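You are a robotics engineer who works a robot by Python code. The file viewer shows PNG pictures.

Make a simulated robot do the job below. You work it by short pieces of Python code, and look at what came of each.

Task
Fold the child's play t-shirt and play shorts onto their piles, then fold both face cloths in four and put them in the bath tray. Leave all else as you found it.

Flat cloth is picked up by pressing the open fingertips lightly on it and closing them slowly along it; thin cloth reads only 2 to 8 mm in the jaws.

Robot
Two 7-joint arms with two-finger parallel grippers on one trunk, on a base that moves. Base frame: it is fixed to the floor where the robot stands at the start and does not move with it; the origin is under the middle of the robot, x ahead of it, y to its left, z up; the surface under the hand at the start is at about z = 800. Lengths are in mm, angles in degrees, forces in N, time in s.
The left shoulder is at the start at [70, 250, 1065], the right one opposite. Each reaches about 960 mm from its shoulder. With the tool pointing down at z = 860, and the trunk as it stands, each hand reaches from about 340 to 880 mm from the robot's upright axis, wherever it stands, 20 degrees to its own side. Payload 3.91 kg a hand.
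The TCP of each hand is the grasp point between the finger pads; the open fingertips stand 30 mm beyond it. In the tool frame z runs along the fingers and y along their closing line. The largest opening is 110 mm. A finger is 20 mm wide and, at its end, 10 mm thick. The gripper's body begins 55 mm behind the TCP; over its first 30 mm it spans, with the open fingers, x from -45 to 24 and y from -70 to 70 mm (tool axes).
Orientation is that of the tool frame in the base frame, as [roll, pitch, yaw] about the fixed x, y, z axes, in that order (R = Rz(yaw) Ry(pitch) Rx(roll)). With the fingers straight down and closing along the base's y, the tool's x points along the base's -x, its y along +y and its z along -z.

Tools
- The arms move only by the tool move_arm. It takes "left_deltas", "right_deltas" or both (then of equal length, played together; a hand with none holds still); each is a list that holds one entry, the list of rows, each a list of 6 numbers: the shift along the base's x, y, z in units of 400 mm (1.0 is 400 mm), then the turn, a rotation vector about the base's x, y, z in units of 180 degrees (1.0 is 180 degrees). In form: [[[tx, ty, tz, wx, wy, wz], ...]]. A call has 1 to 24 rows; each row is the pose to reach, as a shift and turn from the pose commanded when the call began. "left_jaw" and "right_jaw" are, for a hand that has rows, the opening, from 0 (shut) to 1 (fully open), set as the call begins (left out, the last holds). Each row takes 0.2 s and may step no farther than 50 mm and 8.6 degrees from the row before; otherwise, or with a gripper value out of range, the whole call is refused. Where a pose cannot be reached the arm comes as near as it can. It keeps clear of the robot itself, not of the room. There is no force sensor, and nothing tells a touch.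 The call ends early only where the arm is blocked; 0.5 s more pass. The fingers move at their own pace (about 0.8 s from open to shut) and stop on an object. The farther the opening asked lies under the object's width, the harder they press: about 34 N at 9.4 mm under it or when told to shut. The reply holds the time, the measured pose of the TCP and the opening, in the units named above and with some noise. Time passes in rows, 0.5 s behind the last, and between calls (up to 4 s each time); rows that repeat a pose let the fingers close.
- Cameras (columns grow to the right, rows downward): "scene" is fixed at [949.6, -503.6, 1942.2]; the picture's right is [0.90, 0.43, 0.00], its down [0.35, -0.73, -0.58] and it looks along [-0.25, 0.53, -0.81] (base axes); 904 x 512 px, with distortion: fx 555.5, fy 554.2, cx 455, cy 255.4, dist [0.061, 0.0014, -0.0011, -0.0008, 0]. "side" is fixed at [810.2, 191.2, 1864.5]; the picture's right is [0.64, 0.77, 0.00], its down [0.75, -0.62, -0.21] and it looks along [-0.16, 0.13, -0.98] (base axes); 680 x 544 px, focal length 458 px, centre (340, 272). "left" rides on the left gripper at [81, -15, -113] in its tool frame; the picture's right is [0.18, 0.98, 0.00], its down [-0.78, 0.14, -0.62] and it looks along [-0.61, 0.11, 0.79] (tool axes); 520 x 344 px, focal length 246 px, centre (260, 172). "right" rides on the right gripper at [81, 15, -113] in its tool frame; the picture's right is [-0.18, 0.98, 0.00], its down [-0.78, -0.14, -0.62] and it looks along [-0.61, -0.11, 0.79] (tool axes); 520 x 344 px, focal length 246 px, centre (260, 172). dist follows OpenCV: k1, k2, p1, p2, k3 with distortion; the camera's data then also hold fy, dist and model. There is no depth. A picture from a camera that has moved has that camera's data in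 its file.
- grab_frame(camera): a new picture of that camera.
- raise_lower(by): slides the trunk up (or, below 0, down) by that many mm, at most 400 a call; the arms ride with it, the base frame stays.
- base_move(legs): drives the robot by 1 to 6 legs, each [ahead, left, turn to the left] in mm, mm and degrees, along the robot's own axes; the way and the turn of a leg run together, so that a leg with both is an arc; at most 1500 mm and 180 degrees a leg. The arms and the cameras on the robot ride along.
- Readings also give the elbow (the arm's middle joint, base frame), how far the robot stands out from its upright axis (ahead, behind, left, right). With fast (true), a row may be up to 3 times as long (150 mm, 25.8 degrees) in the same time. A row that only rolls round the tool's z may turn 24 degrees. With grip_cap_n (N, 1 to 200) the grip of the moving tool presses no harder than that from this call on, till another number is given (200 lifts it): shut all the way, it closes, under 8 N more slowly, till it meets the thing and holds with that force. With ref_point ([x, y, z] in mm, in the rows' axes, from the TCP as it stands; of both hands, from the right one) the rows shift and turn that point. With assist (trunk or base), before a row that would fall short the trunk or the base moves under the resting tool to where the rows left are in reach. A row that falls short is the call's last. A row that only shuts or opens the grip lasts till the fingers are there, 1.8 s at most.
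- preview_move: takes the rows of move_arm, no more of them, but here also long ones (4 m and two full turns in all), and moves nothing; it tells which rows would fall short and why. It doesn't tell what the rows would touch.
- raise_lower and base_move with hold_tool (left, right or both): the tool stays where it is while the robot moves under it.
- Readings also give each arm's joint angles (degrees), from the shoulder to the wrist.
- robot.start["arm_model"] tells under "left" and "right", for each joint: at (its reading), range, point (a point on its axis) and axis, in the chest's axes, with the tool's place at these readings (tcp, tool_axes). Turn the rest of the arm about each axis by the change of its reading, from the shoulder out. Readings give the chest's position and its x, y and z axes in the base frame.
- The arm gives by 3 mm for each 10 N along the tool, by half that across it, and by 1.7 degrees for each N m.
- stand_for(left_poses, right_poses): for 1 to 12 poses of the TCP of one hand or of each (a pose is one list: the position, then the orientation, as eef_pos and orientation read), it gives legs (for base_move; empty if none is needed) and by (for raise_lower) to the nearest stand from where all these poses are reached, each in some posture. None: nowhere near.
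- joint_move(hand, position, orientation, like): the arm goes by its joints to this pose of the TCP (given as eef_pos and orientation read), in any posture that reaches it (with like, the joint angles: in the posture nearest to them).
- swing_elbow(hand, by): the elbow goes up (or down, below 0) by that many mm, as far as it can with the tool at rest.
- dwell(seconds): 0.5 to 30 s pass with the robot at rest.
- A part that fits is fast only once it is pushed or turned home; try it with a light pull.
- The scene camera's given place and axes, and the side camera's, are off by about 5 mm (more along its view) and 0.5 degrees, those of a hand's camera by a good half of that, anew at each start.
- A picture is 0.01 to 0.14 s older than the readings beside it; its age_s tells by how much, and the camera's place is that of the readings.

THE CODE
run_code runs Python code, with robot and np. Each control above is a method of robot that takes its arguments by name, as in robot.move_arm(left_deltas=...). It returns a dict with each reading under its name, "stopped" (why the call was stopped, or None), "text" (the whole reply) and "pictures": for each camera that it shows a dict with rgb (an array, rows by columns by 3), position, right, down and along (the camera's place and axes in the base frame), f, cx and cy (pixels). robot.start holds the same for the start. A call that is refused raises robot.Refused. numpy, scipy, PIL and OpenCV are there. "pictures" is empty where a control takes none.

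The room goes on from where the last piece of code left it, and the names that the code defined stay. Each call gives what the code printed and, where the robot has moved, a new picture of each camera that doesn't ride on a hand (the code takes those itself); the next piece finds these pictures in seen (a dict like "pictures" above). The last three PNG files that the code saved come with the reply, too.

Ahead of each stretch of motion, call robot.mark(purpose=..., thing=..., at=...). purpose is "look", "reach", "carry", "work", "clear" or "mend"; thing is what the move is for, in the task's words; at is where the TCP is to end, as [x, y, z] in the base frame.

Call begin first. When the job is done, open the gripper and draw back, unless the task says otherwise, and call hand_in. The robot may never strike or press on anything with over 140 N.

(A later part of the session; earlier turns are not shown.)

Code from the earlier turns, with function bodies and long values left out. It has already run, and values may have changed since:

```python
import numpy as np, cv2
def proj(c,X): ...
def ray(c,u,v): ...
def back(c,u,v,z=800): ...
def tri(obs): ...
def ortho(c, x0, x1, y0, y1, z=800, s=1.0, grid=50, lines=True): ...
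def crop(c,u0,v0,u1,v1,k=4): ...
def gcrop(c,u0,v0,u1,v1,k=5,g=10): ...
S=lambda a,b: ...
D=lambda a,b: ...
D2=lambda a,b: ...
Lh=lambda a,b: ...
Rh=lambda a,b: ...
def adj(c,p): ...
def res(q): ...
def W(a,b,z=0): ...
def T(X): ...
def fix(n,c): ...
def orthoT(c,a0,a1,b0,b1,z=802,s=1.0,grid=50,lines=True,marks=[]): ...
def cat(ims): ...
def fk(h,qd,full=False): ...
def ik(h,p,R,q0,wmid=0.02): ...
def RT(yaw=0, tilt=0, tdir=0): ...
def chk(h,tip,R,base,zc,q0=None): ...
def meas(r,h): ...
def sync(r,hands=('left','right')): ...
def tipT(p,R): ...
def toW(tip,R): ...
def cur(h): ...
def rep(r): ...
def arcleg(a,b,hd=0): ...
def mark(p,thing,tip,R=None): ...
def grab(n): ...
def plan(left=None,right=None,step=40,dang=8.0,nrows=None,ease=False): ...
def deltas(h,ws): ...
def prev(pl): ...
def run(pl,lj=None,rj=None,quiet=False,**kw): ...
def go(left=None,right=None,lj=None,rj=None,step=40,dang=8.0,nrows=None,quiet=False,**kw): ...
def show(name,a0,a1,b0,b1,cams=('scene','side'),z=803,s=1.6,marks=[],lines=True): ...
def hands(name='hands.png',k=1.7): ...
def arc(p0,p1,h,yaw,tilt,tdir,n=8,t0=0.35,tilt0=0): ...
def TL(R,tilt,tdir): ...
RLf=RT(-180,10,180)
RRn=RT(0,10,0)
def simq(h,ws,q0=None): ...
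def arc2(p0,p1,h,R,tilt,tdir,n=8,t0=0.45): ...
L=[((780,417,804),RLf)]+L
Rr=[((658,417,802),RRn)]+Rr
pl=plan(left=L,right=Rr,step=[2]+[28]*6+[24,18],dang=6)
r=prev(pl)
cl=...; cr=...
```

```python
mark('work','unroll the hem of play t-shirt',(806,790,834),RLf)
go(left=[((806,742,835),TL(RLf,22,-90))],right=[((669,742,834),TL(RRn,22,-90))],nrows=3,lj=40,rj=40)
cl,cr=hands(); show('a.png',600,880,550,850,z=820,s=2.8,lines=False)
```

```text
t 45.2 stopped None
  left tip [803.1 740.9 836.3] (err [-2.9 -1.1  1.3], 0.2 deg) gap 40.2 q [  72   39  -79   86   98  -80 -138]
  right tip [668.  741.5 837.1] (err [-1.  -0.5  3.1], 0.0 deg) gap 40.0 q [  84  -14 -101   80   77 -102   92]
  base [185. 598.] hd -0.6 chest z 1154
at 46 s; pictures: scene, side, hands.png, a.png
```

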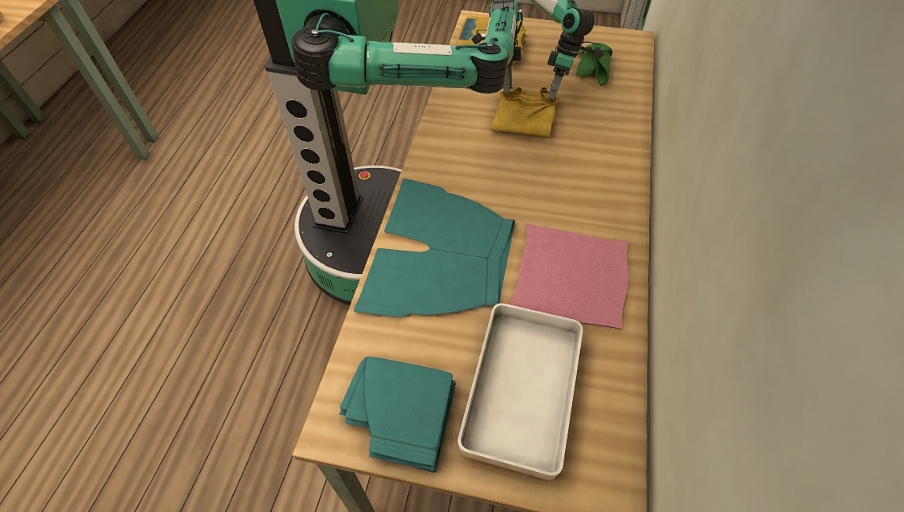

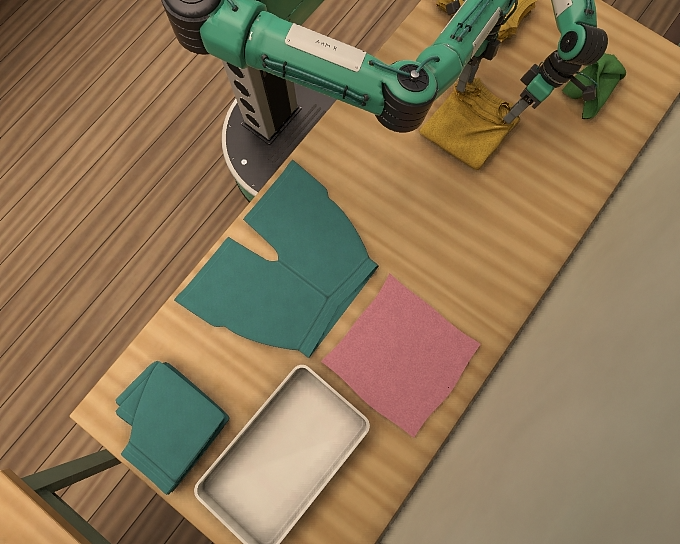

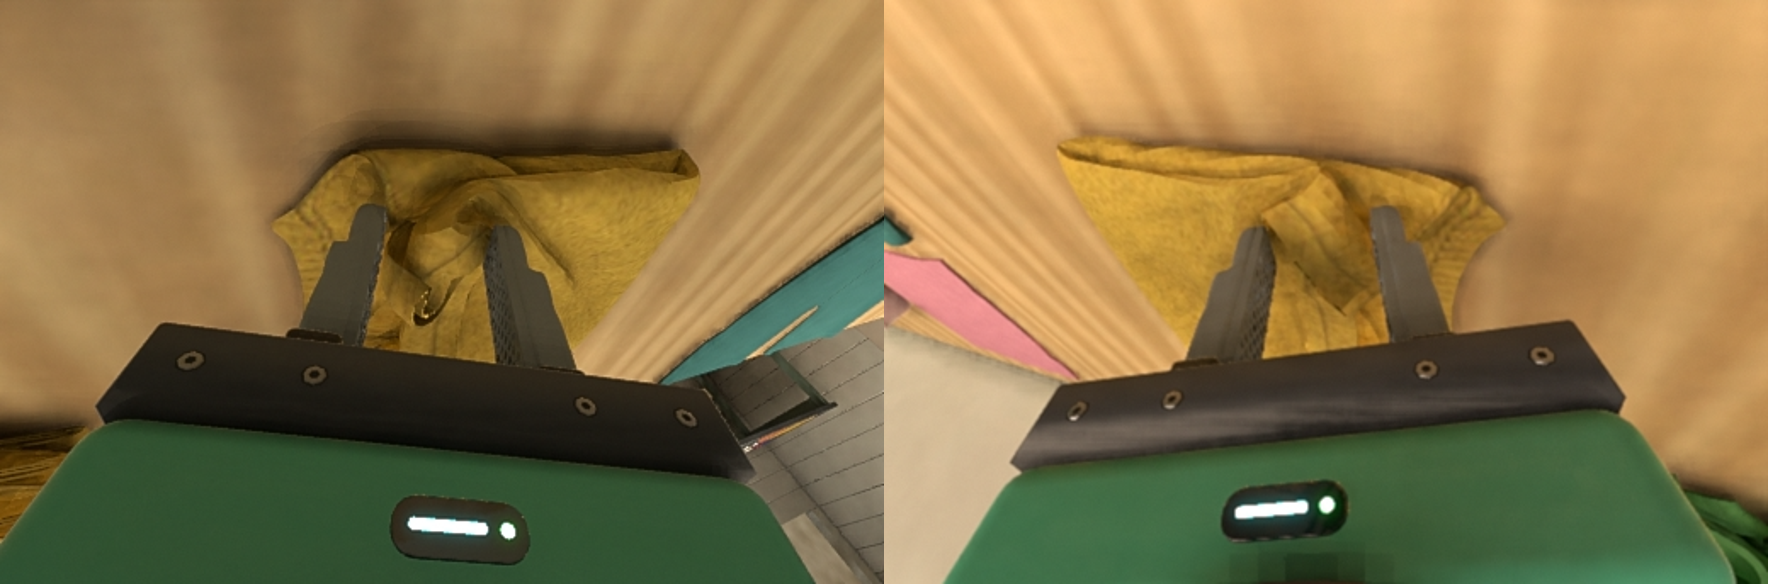

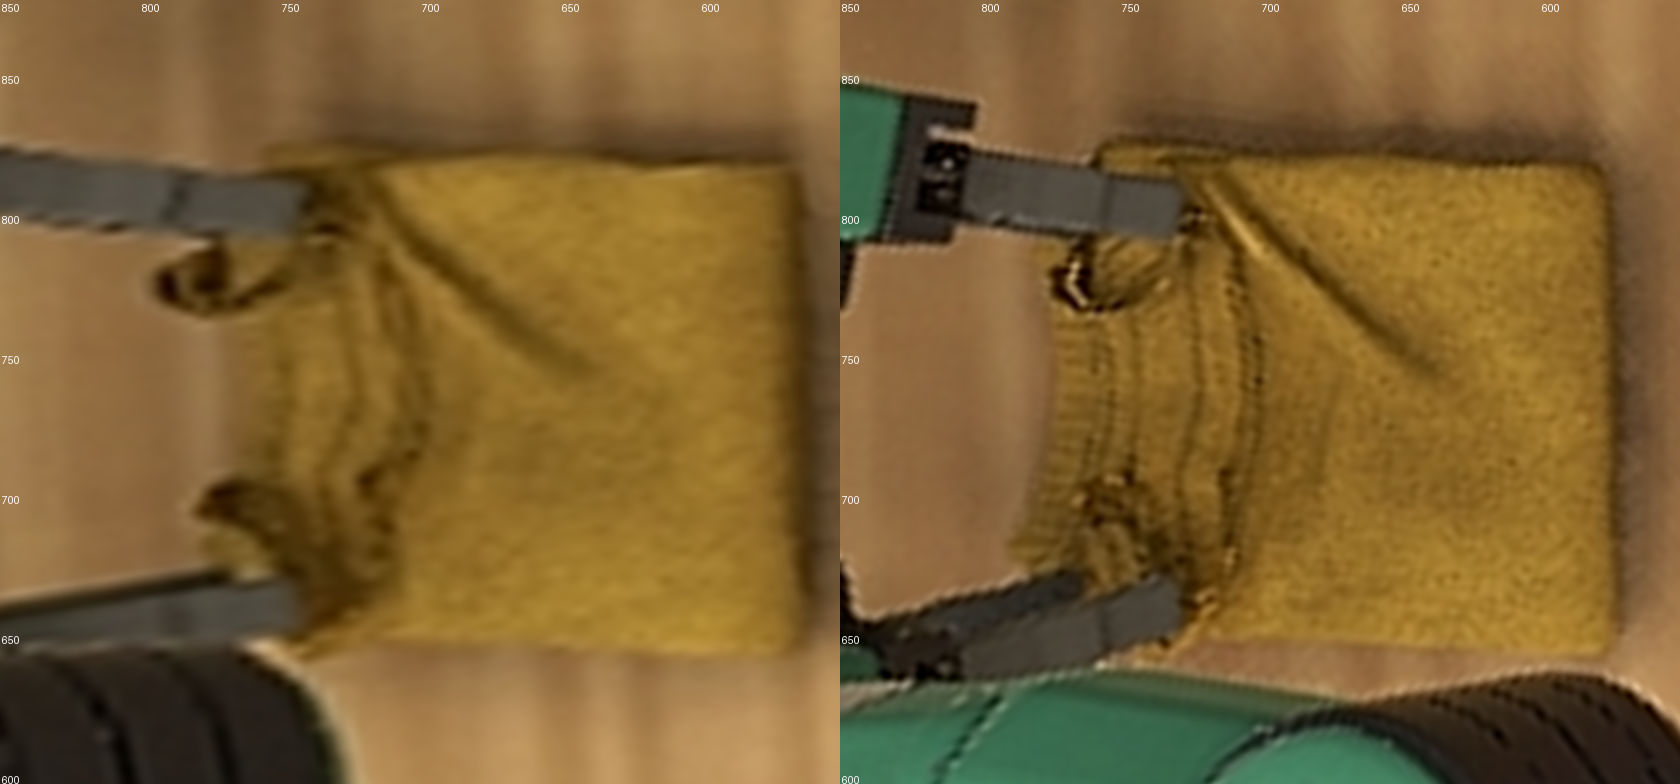

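```python
L=[((799,742,831),TL(RLf,4,-90)),((797,765,827),RLf),((797,800,824),RLf),((797,822,828),RLf)]
Rr=[((679,742,829),TL(RRn,4,-90)),((681,765,825),RRn),((681,800,822),RRn),((681,822,826),RRn)]
pl=plan(left=L,right=Rr,step=14,dang=7); r=prev(pl)
if 'every row is in reach' in r['text']:
    run(pl); cl,cr=hands(); show('a.png',600,880,550,850,z=820,s=2.8,lines=False)
```

```text
9 rows: every row is in reach
t 47.9 stopped None
  left tip [795.1 821.3 826.7] (err [-1.9 -0.7 -1.3], 0.1 deg) gap 40.2 q [  78   40  -88   88   88  -91 -132]
  right tip [680.1 819.4 826.4] (err [-0.9 -2.6  0.4], 0.3 deg) gap 40.0 q [ 80 -13 -96  79  70 -86  93]
  base [185. 598.] hd -0.6 chest z 1154
at 48 s; pictures: scene, side, hands.png, a.png
```

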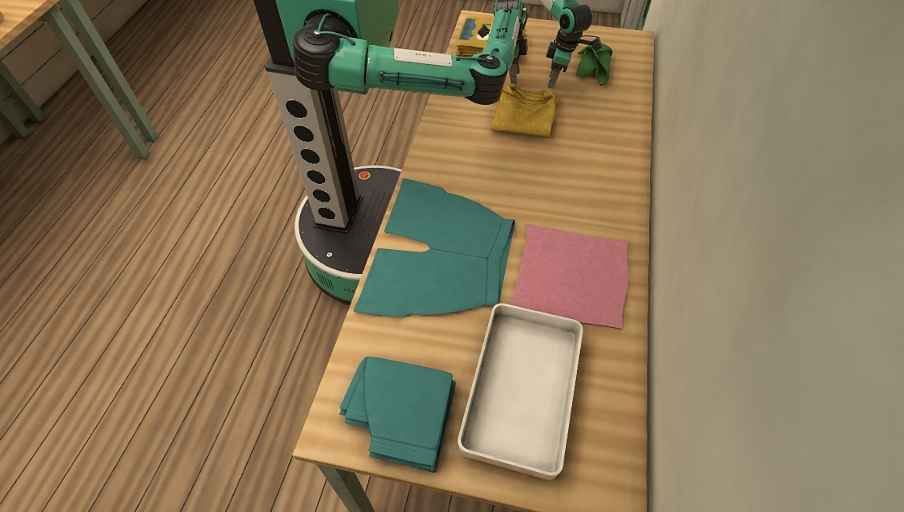

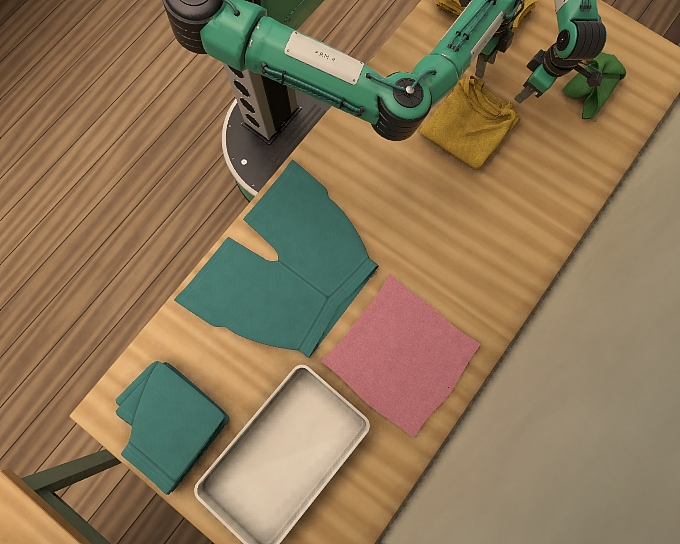

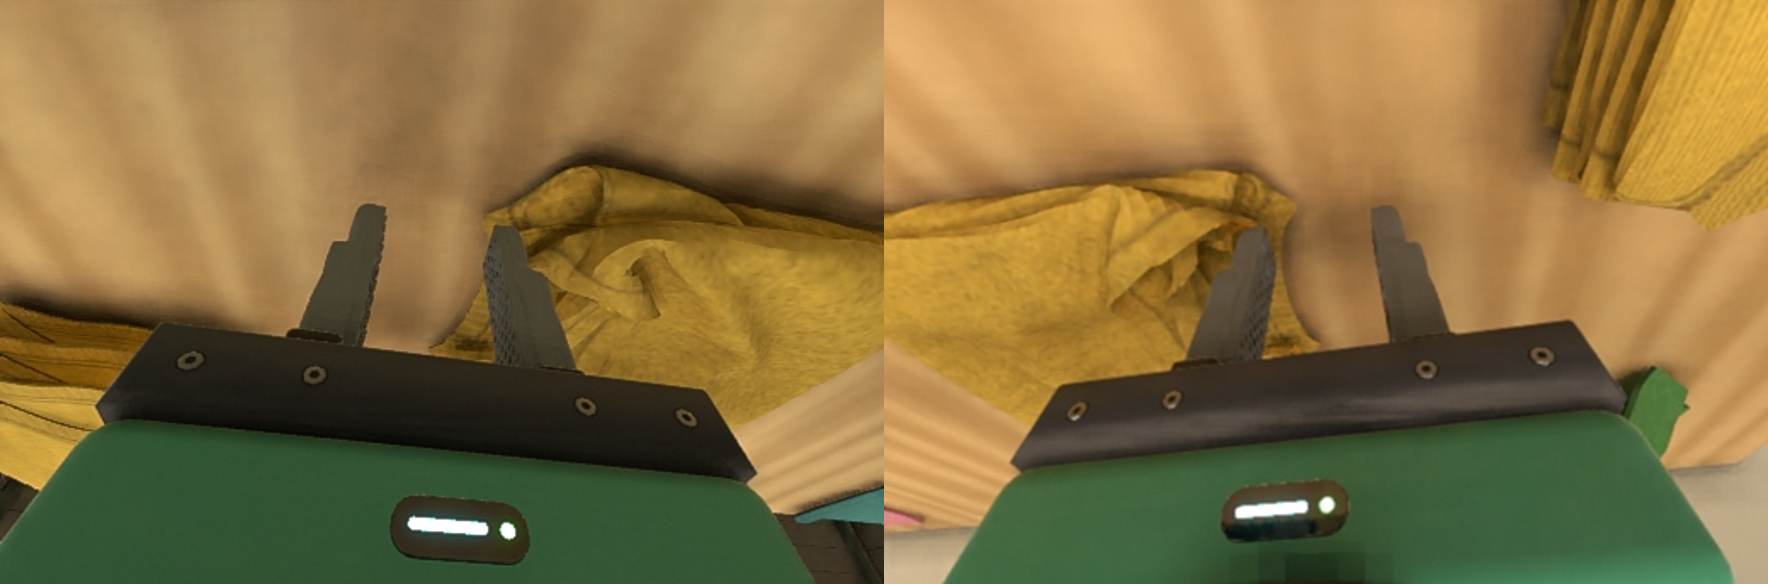

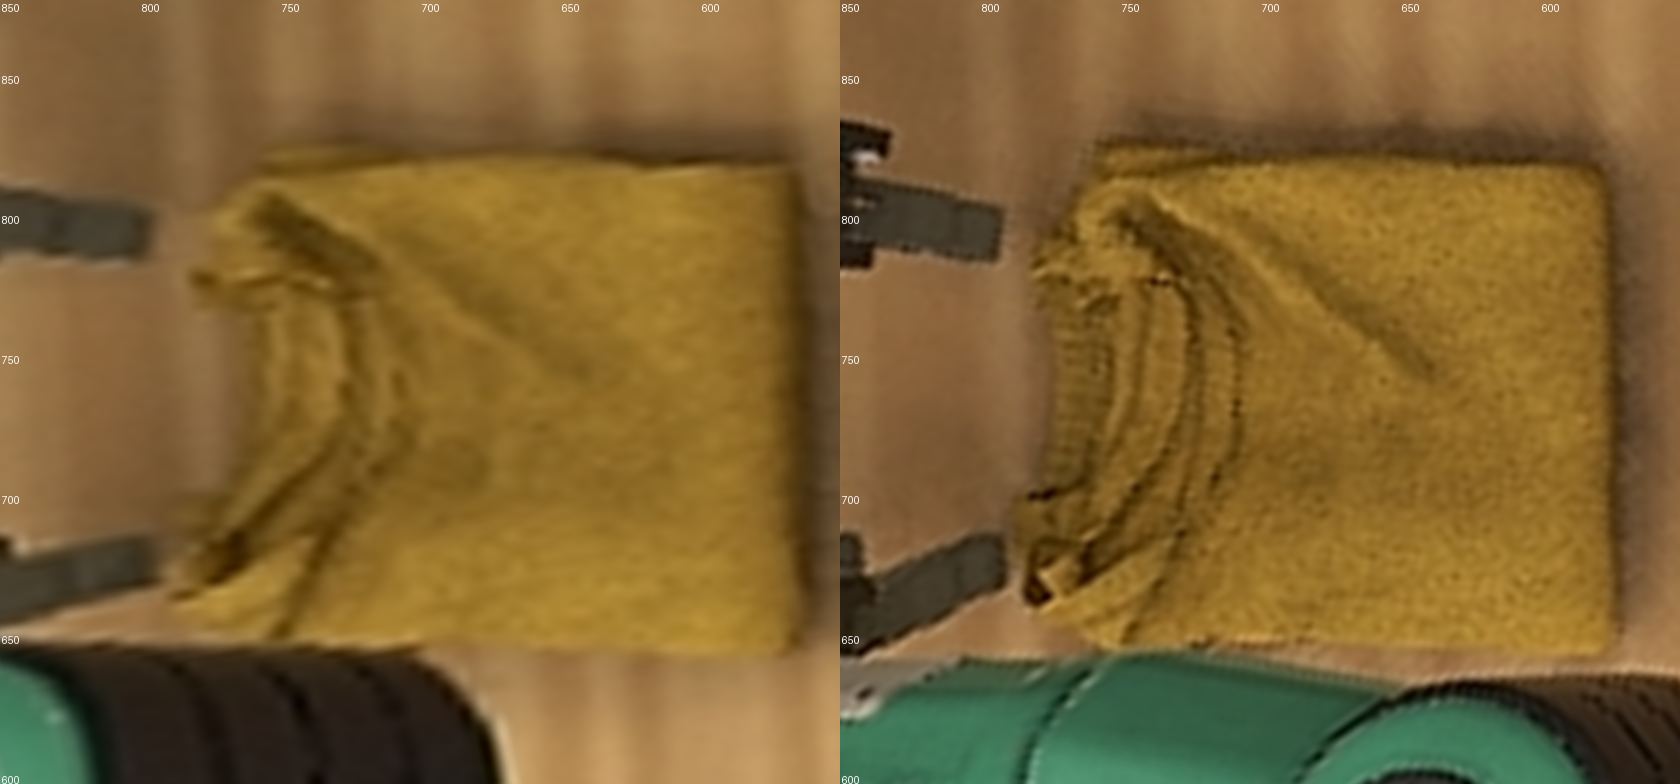

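```python
gcrop(cl,240,70,520,250,6).save('a.png')
gcrop(cr,20,70,300,230,6).save('b.png')
cat([orthoT(c,630,850,660,820,z=820,s=4.5,grid=10,lines=False) for c in(cl,cr)]).save('c.png')
```

```text
at 48 s; pictures: a.png, b.png, c.png
```

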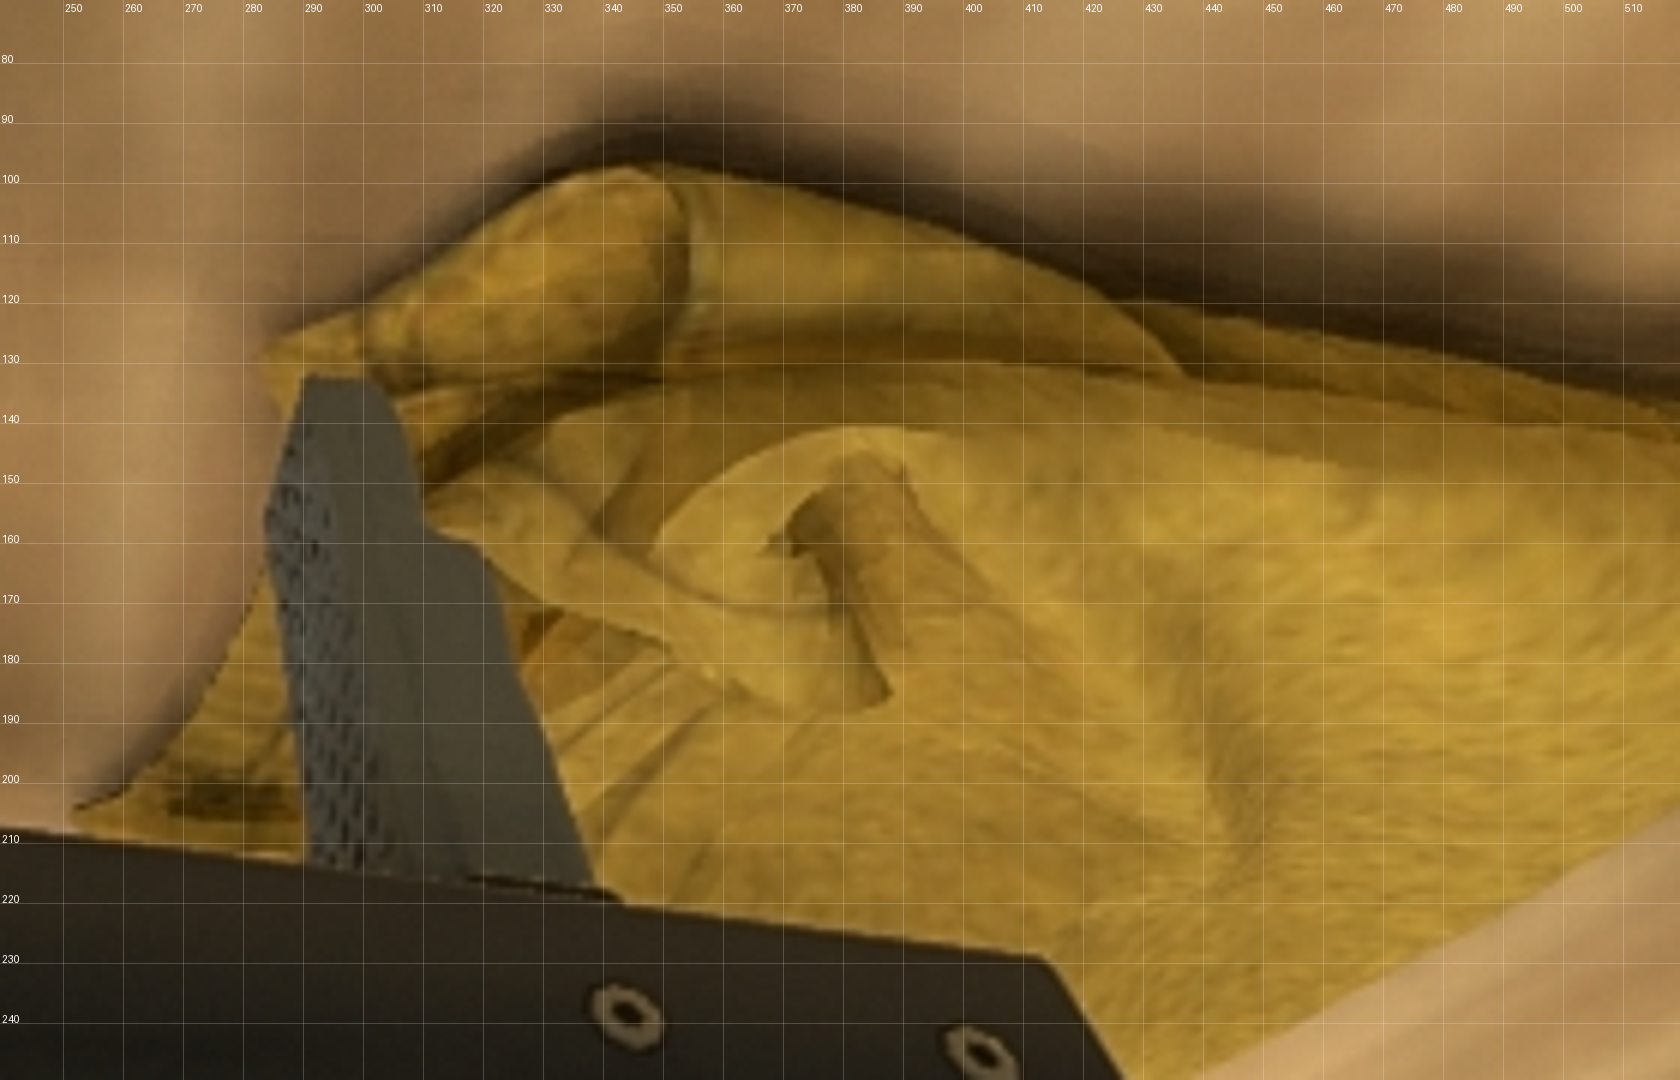

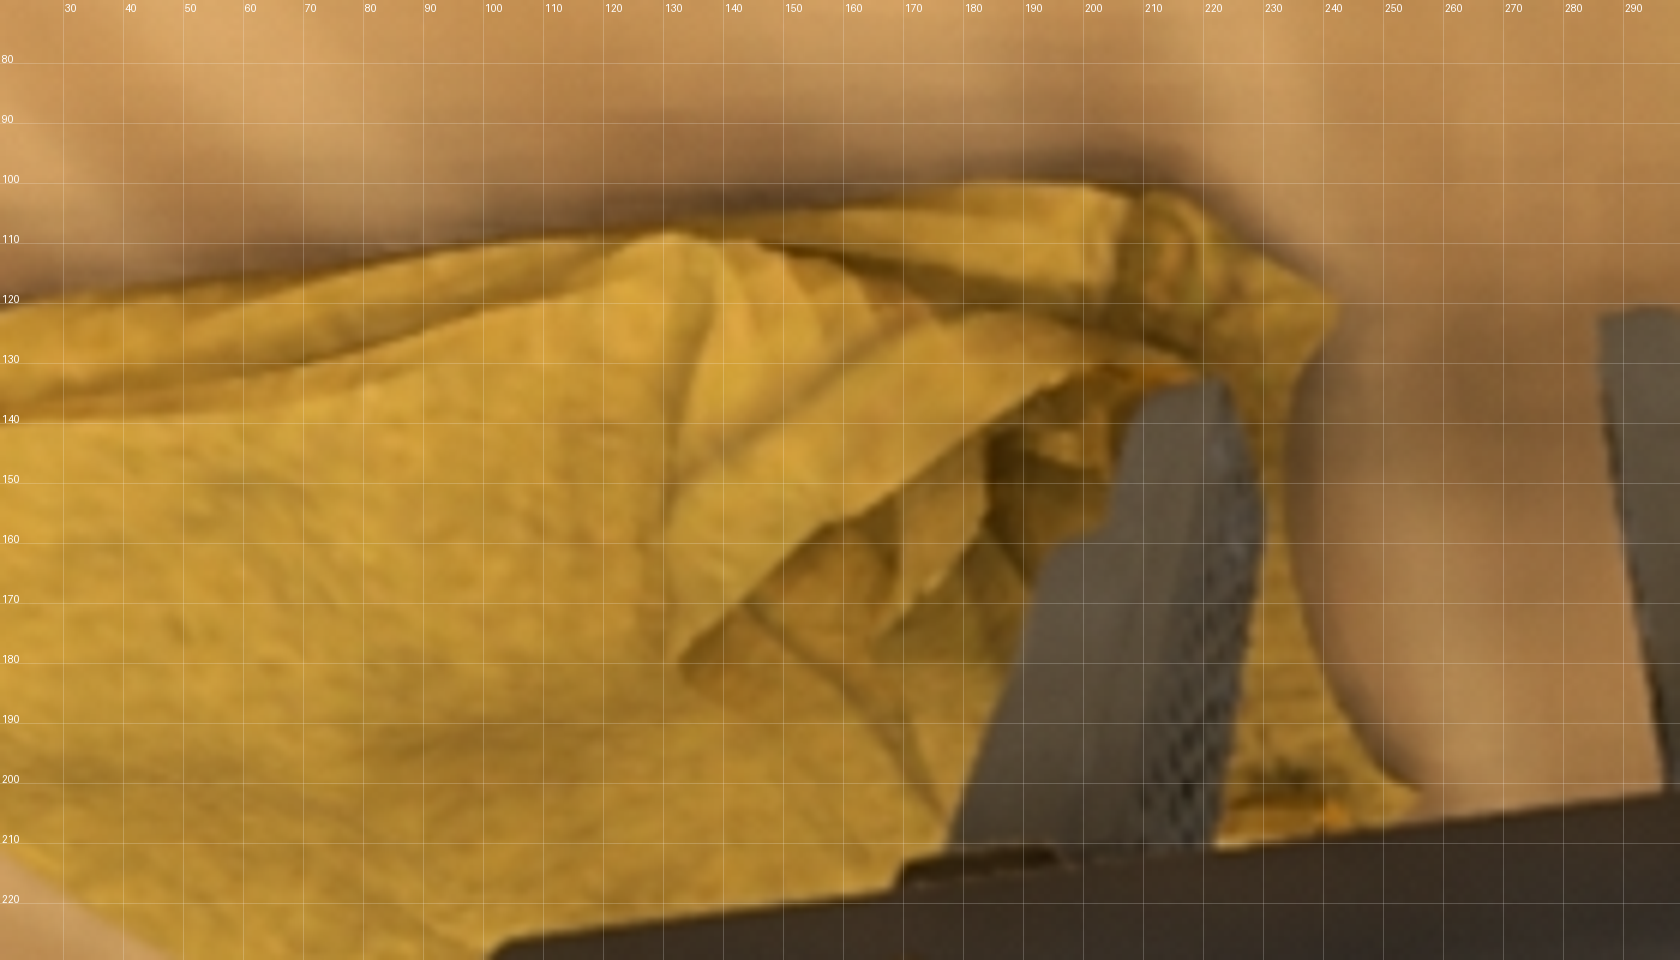

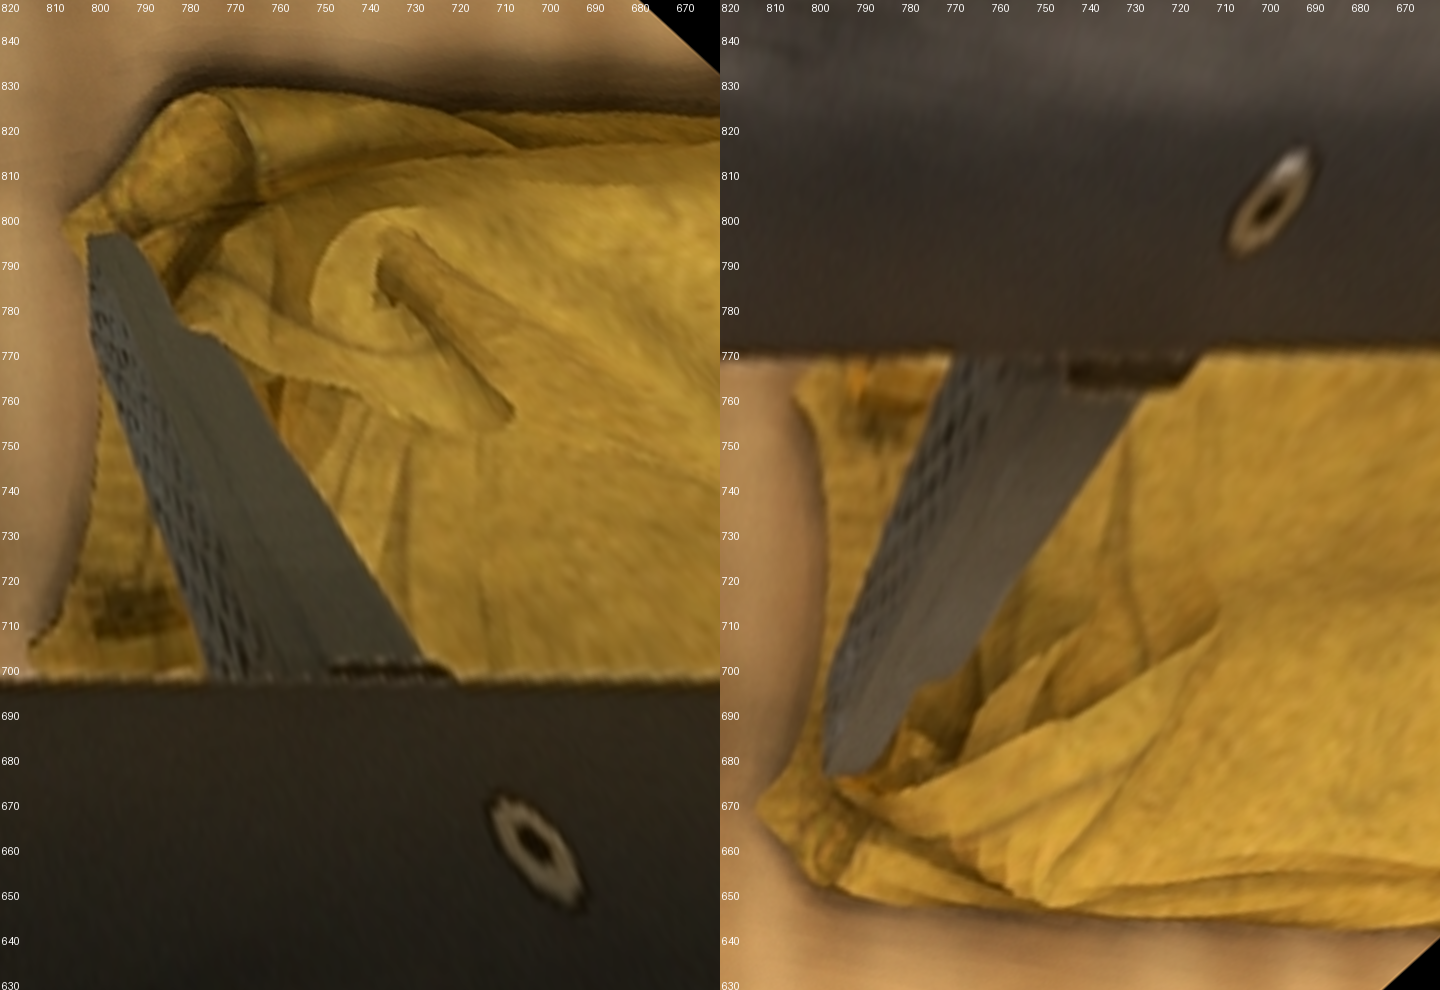

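```python
Rv=RT(-180,3,180)
mark('mend','turn the hem of play t-shirt flat',(738,795,812),Rv)
L=[((785,800,852),RT(-180,8,180)),((745,715,850),Rv),((738,692,828),Rv),((738,694,815),Rv),((738,740,814),Rv),((738,790,812),Rv),((742,806,822),Rv)]
Rr=[((655,815,855),RRn),((615,790,865),RRn)]+[((612,785,865),RRn)]*5
pl=plan(left=L,right=Rr,step=[30,35,25,10,14,14,18]); r=prev(pl)
if 'every row is in reach' in r['text']:
    run(pl,lj=0); cl,cr=hands(); show('a.png',600,880,550,850,z=820,s=2.8,lines=False)
```

```text
15 rows: every row is in reach
t 51.4 stopped None
  left tip [743.7 806.1 823. ] (err [1.7 0.1 1. ], 0.2 deg) gap 0.0 q [  78   45  -90  104   82  -85 -121]
  right tip [610.1 782.4 866.4] (err [-1.9 -2.6  1.4], 0.4 deg) gap 40.0 q [ 82  -8 -94  96  72 -91 104]
  base [185. 598.] hd -0.6 chest z 1152
at 51 s; pictures: scene, side, hands.png, a.png
```

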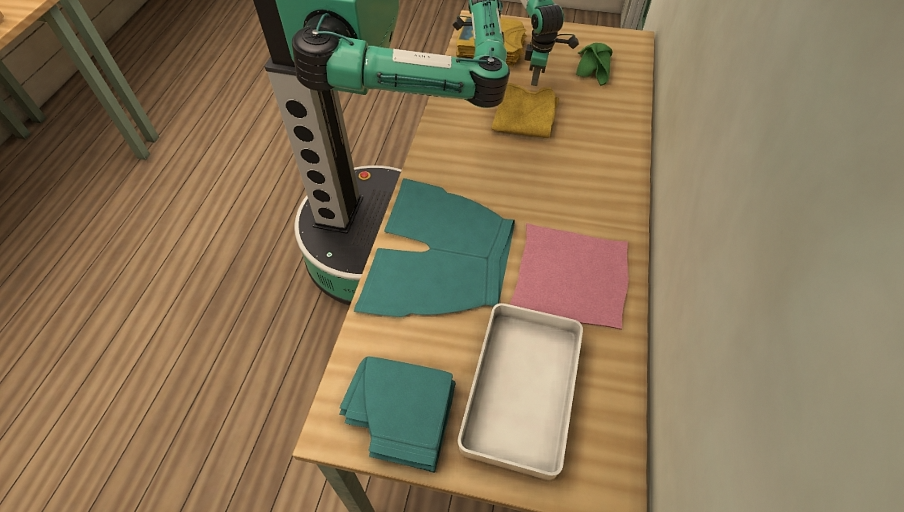

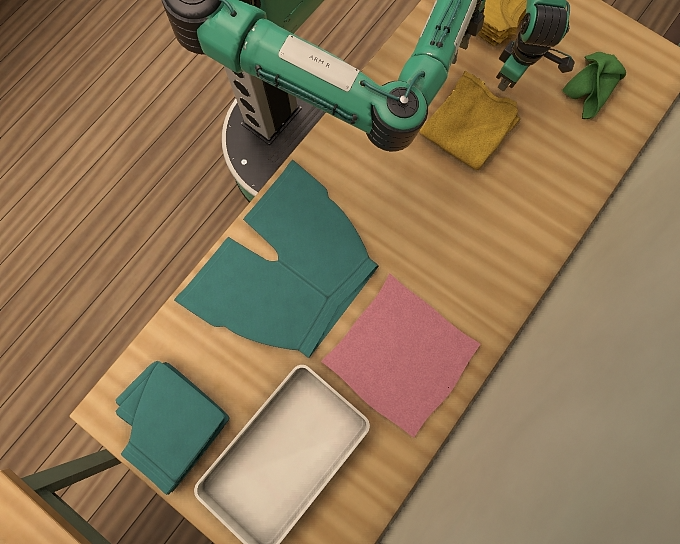

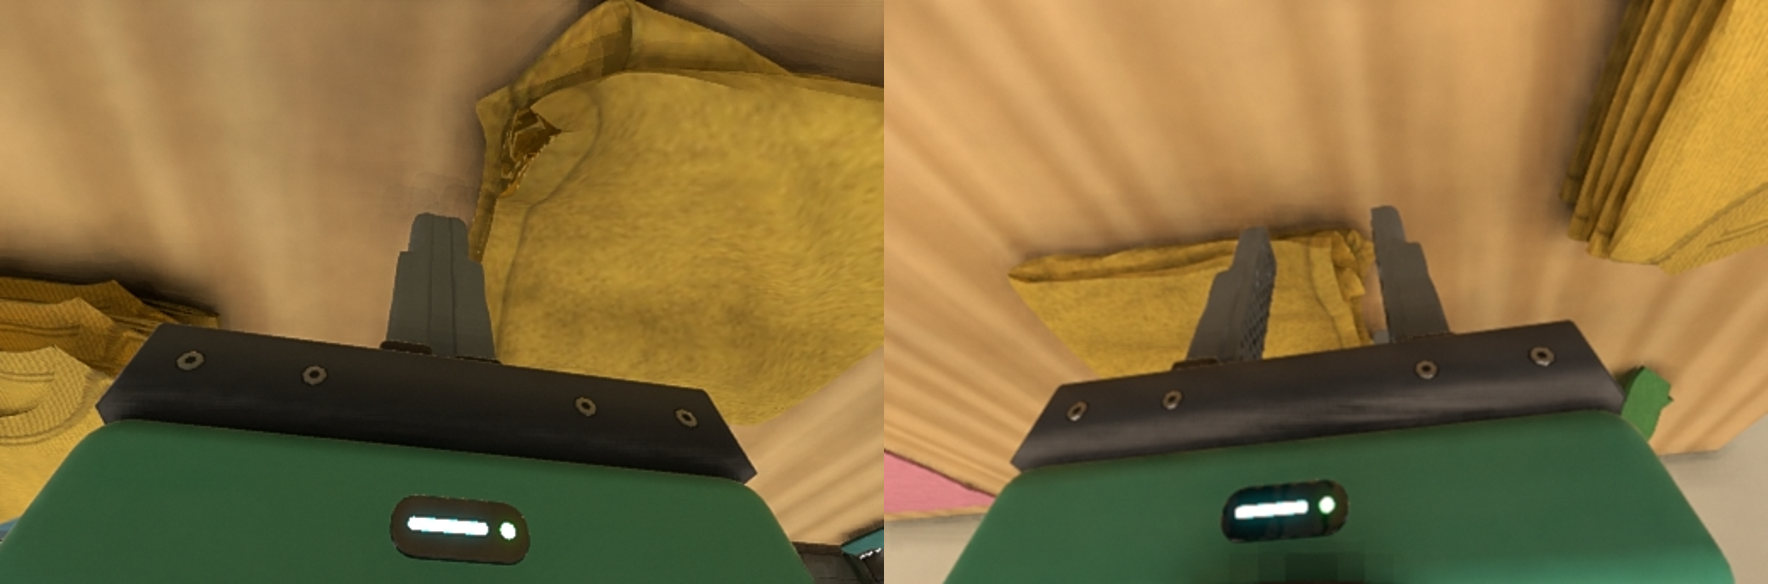

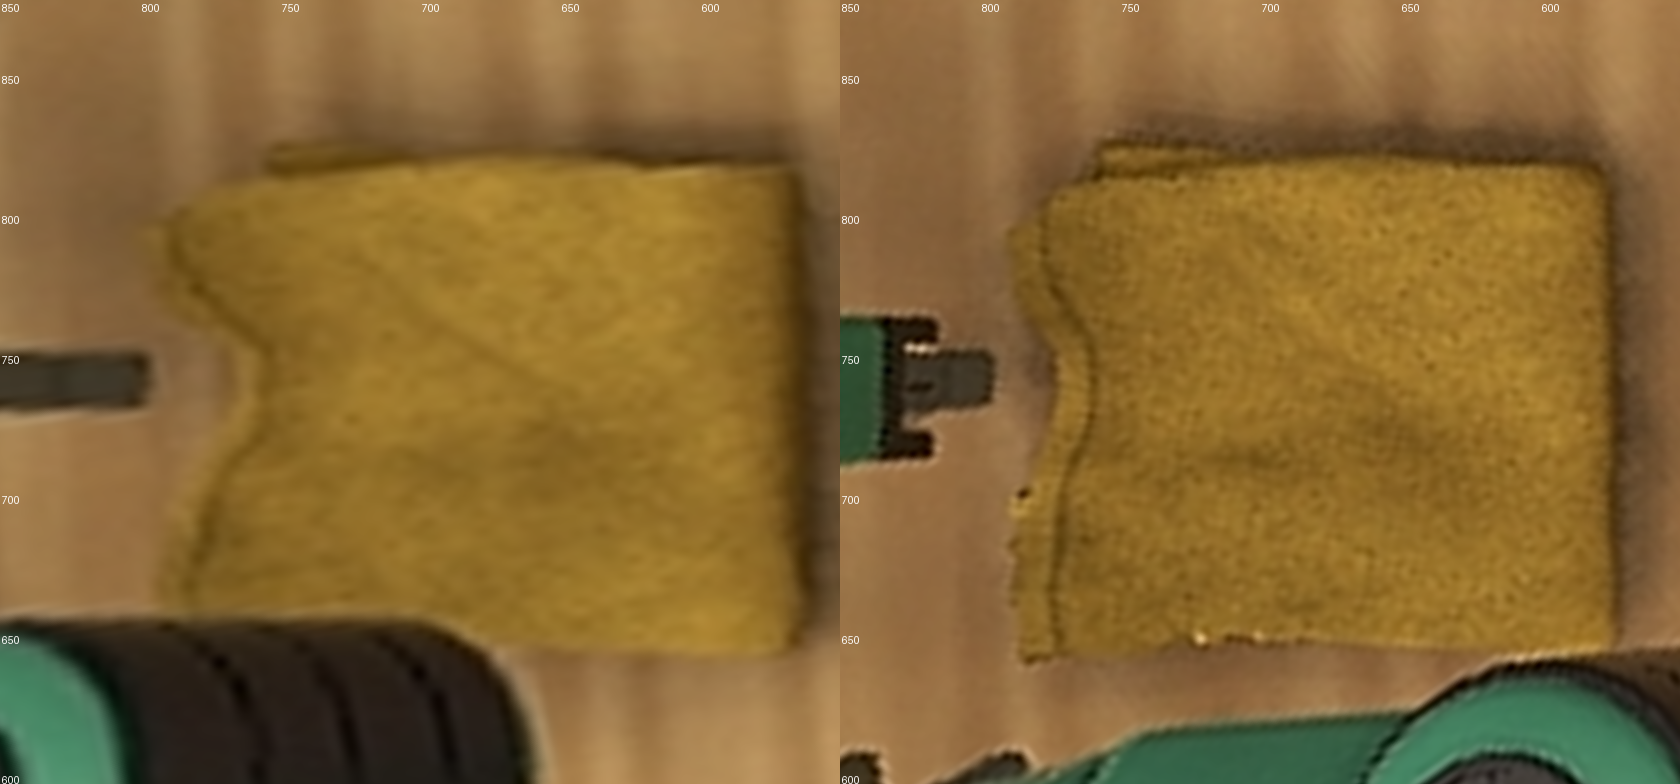

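```python
RL1=TL(RLf,20,90); RR1=TL(RRn,20,90)
L=[((765,790,865),RT(-180,6,180)),((800,620,868),TL(RLf,17,90)),((803,592,842),RL1)]
Rr=[((620,765,872),RRn),((662,620,868),TL(RRn,17,90)),((667,592,842),RR1)]
pl=plan(left=L,right=Rr,step=[30,42,25]); r=prev(pl)
if 'every row is in reach' in r['text']:
    mark('reach','folded play t-shirt, creased end',(803,595,812),RL1)
    run(pl,lj=48,rj=48); cl,cr=hands(); 
    cat([orthoT(c,620,850,520,700,z=812,s=4,grid=10,lines=False,marks=[(803,574),(803,618),(667,574),(667,618)]) for c in(cl,cr)]).save('b.png')
```

```text
9 rows: every row is in reach
t 54.3 stopped None
  left tip [802.1 589.6 843.7] (err [-0.9 -2.4  1.7], 0.2 deg) gap 48.3 q [  83    2  -95   64   86 -104 -115]
  right tip [665.7 591.5 845.2] (err [-1.3 -0.5  3.2], 0.3 deg) gap 48.4 q [ 75  32 -91 120  65 -68  91]
  base [185. 598.] hd -0.6 chest z 1154
at 54 s; pictures: scene, side, hands.png, b.png
```

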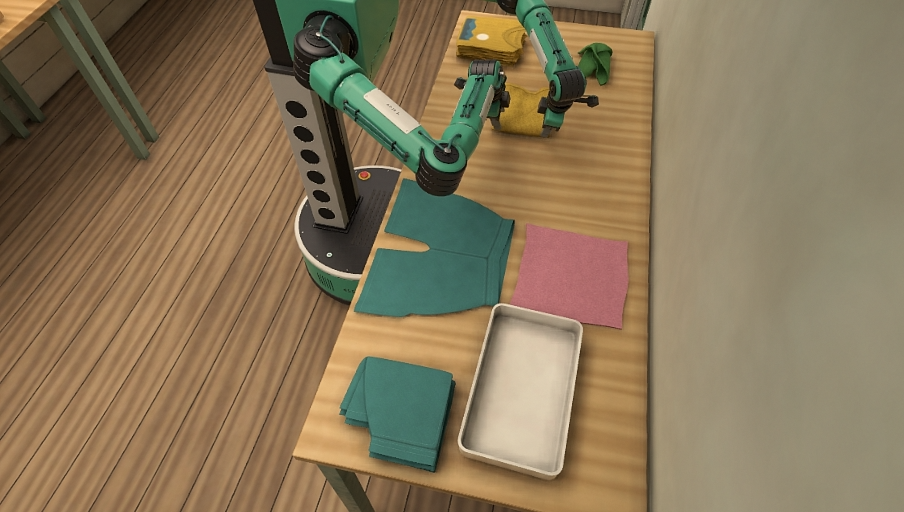

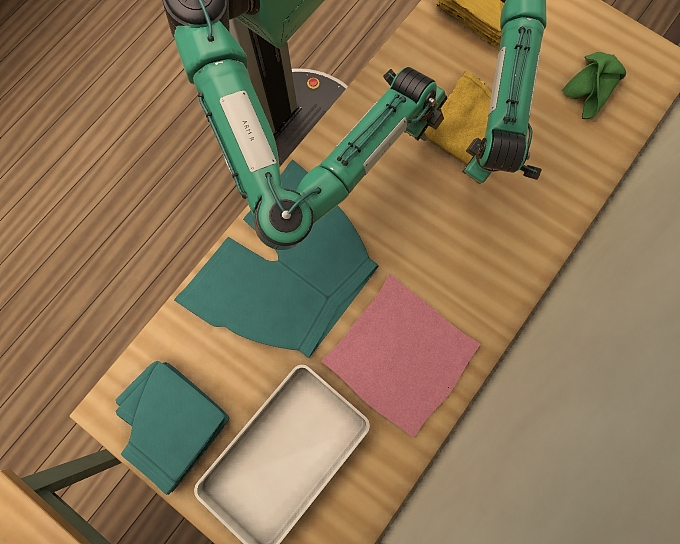

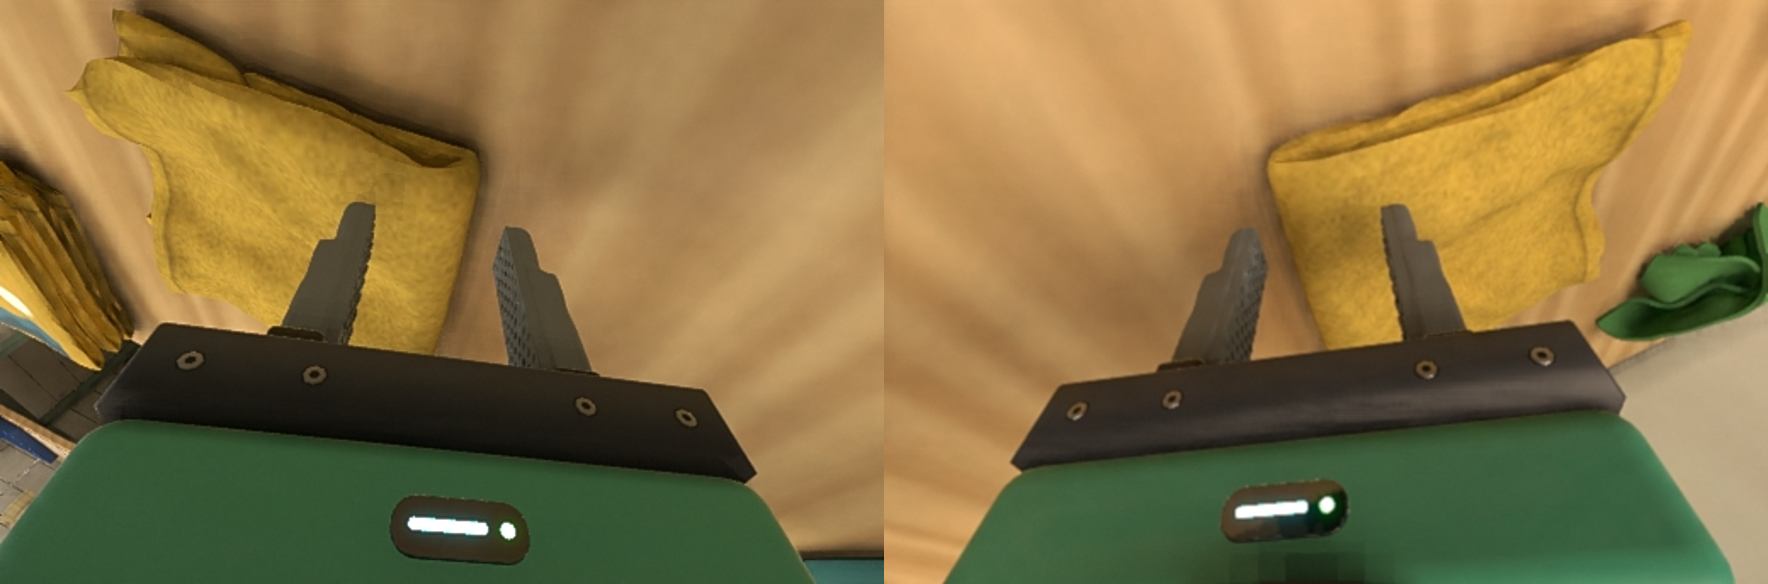

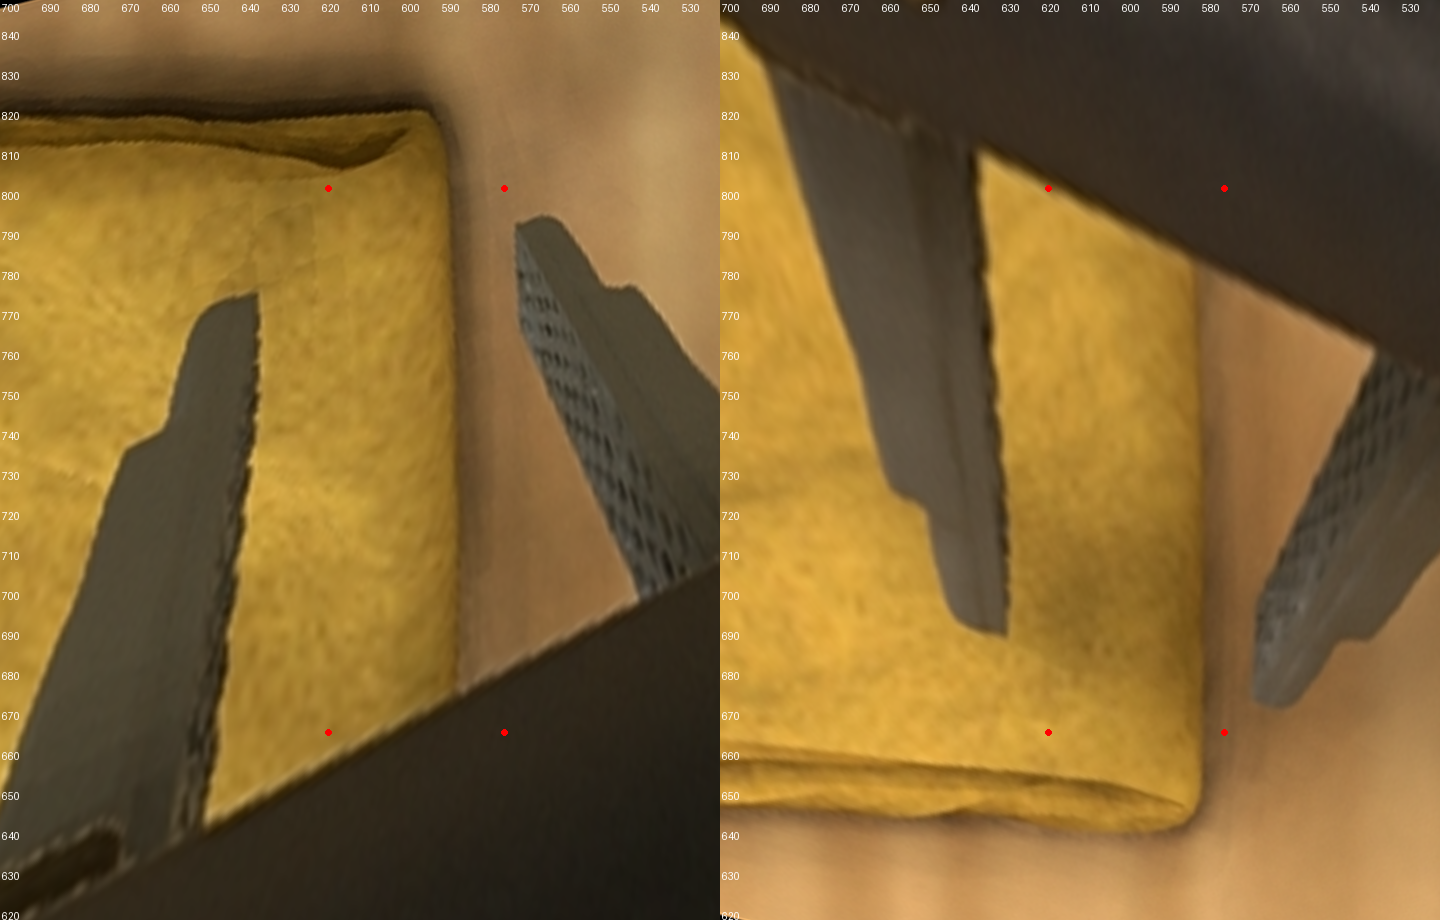

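```python
go(left=[((802,603,811),RL1)],right=[((667,601,809),RR1)],step=10)
cl,cr=hands('h0.png')
go(left=[((802,605,805),RL1)],right=[((667,603,803),RR1)],nrows=11,lj=0,rj=0,grip_cap_n=7.5)
cl,cr=hands(); show('a.png',600,880,520,820,z=820,s=2.8,lines=False)
```

```text
t 55.4 stopped None
  left tip [801.3 602.2 812.8] (err [-0.7 -0.8  1.8], 0.2 deg) gap 48.3 q [  81    3  -97   64   86 -101 -115]
  right tip [666.  599.6 812.9] (err [-1.  -1.4  3.9], 0.3 deg) gap 47.9 q [ 72  30 -93 117  61 -67  91]
  base [185. 598.] hd -0.6 chest z 1154
t 60.8 stopped None
  left tip [799.9 602.9 808.9] (err [-2.1 -2.1  3.9], 0.3 deg) gap 12.4 q [  81    3  -98   64   85 -101 -116]
  right tip [666.9 599.3 808.1] (err [-0.1 -3.7  5.1], 0.4 deg) gap 8.9 q [ 72  30 -93 117  60 -66  91]
  base [185. 598.] hd -0.6 chest z 1154
at 61 s; pictures: scene, side, h0.png, hands.png, a.png
```

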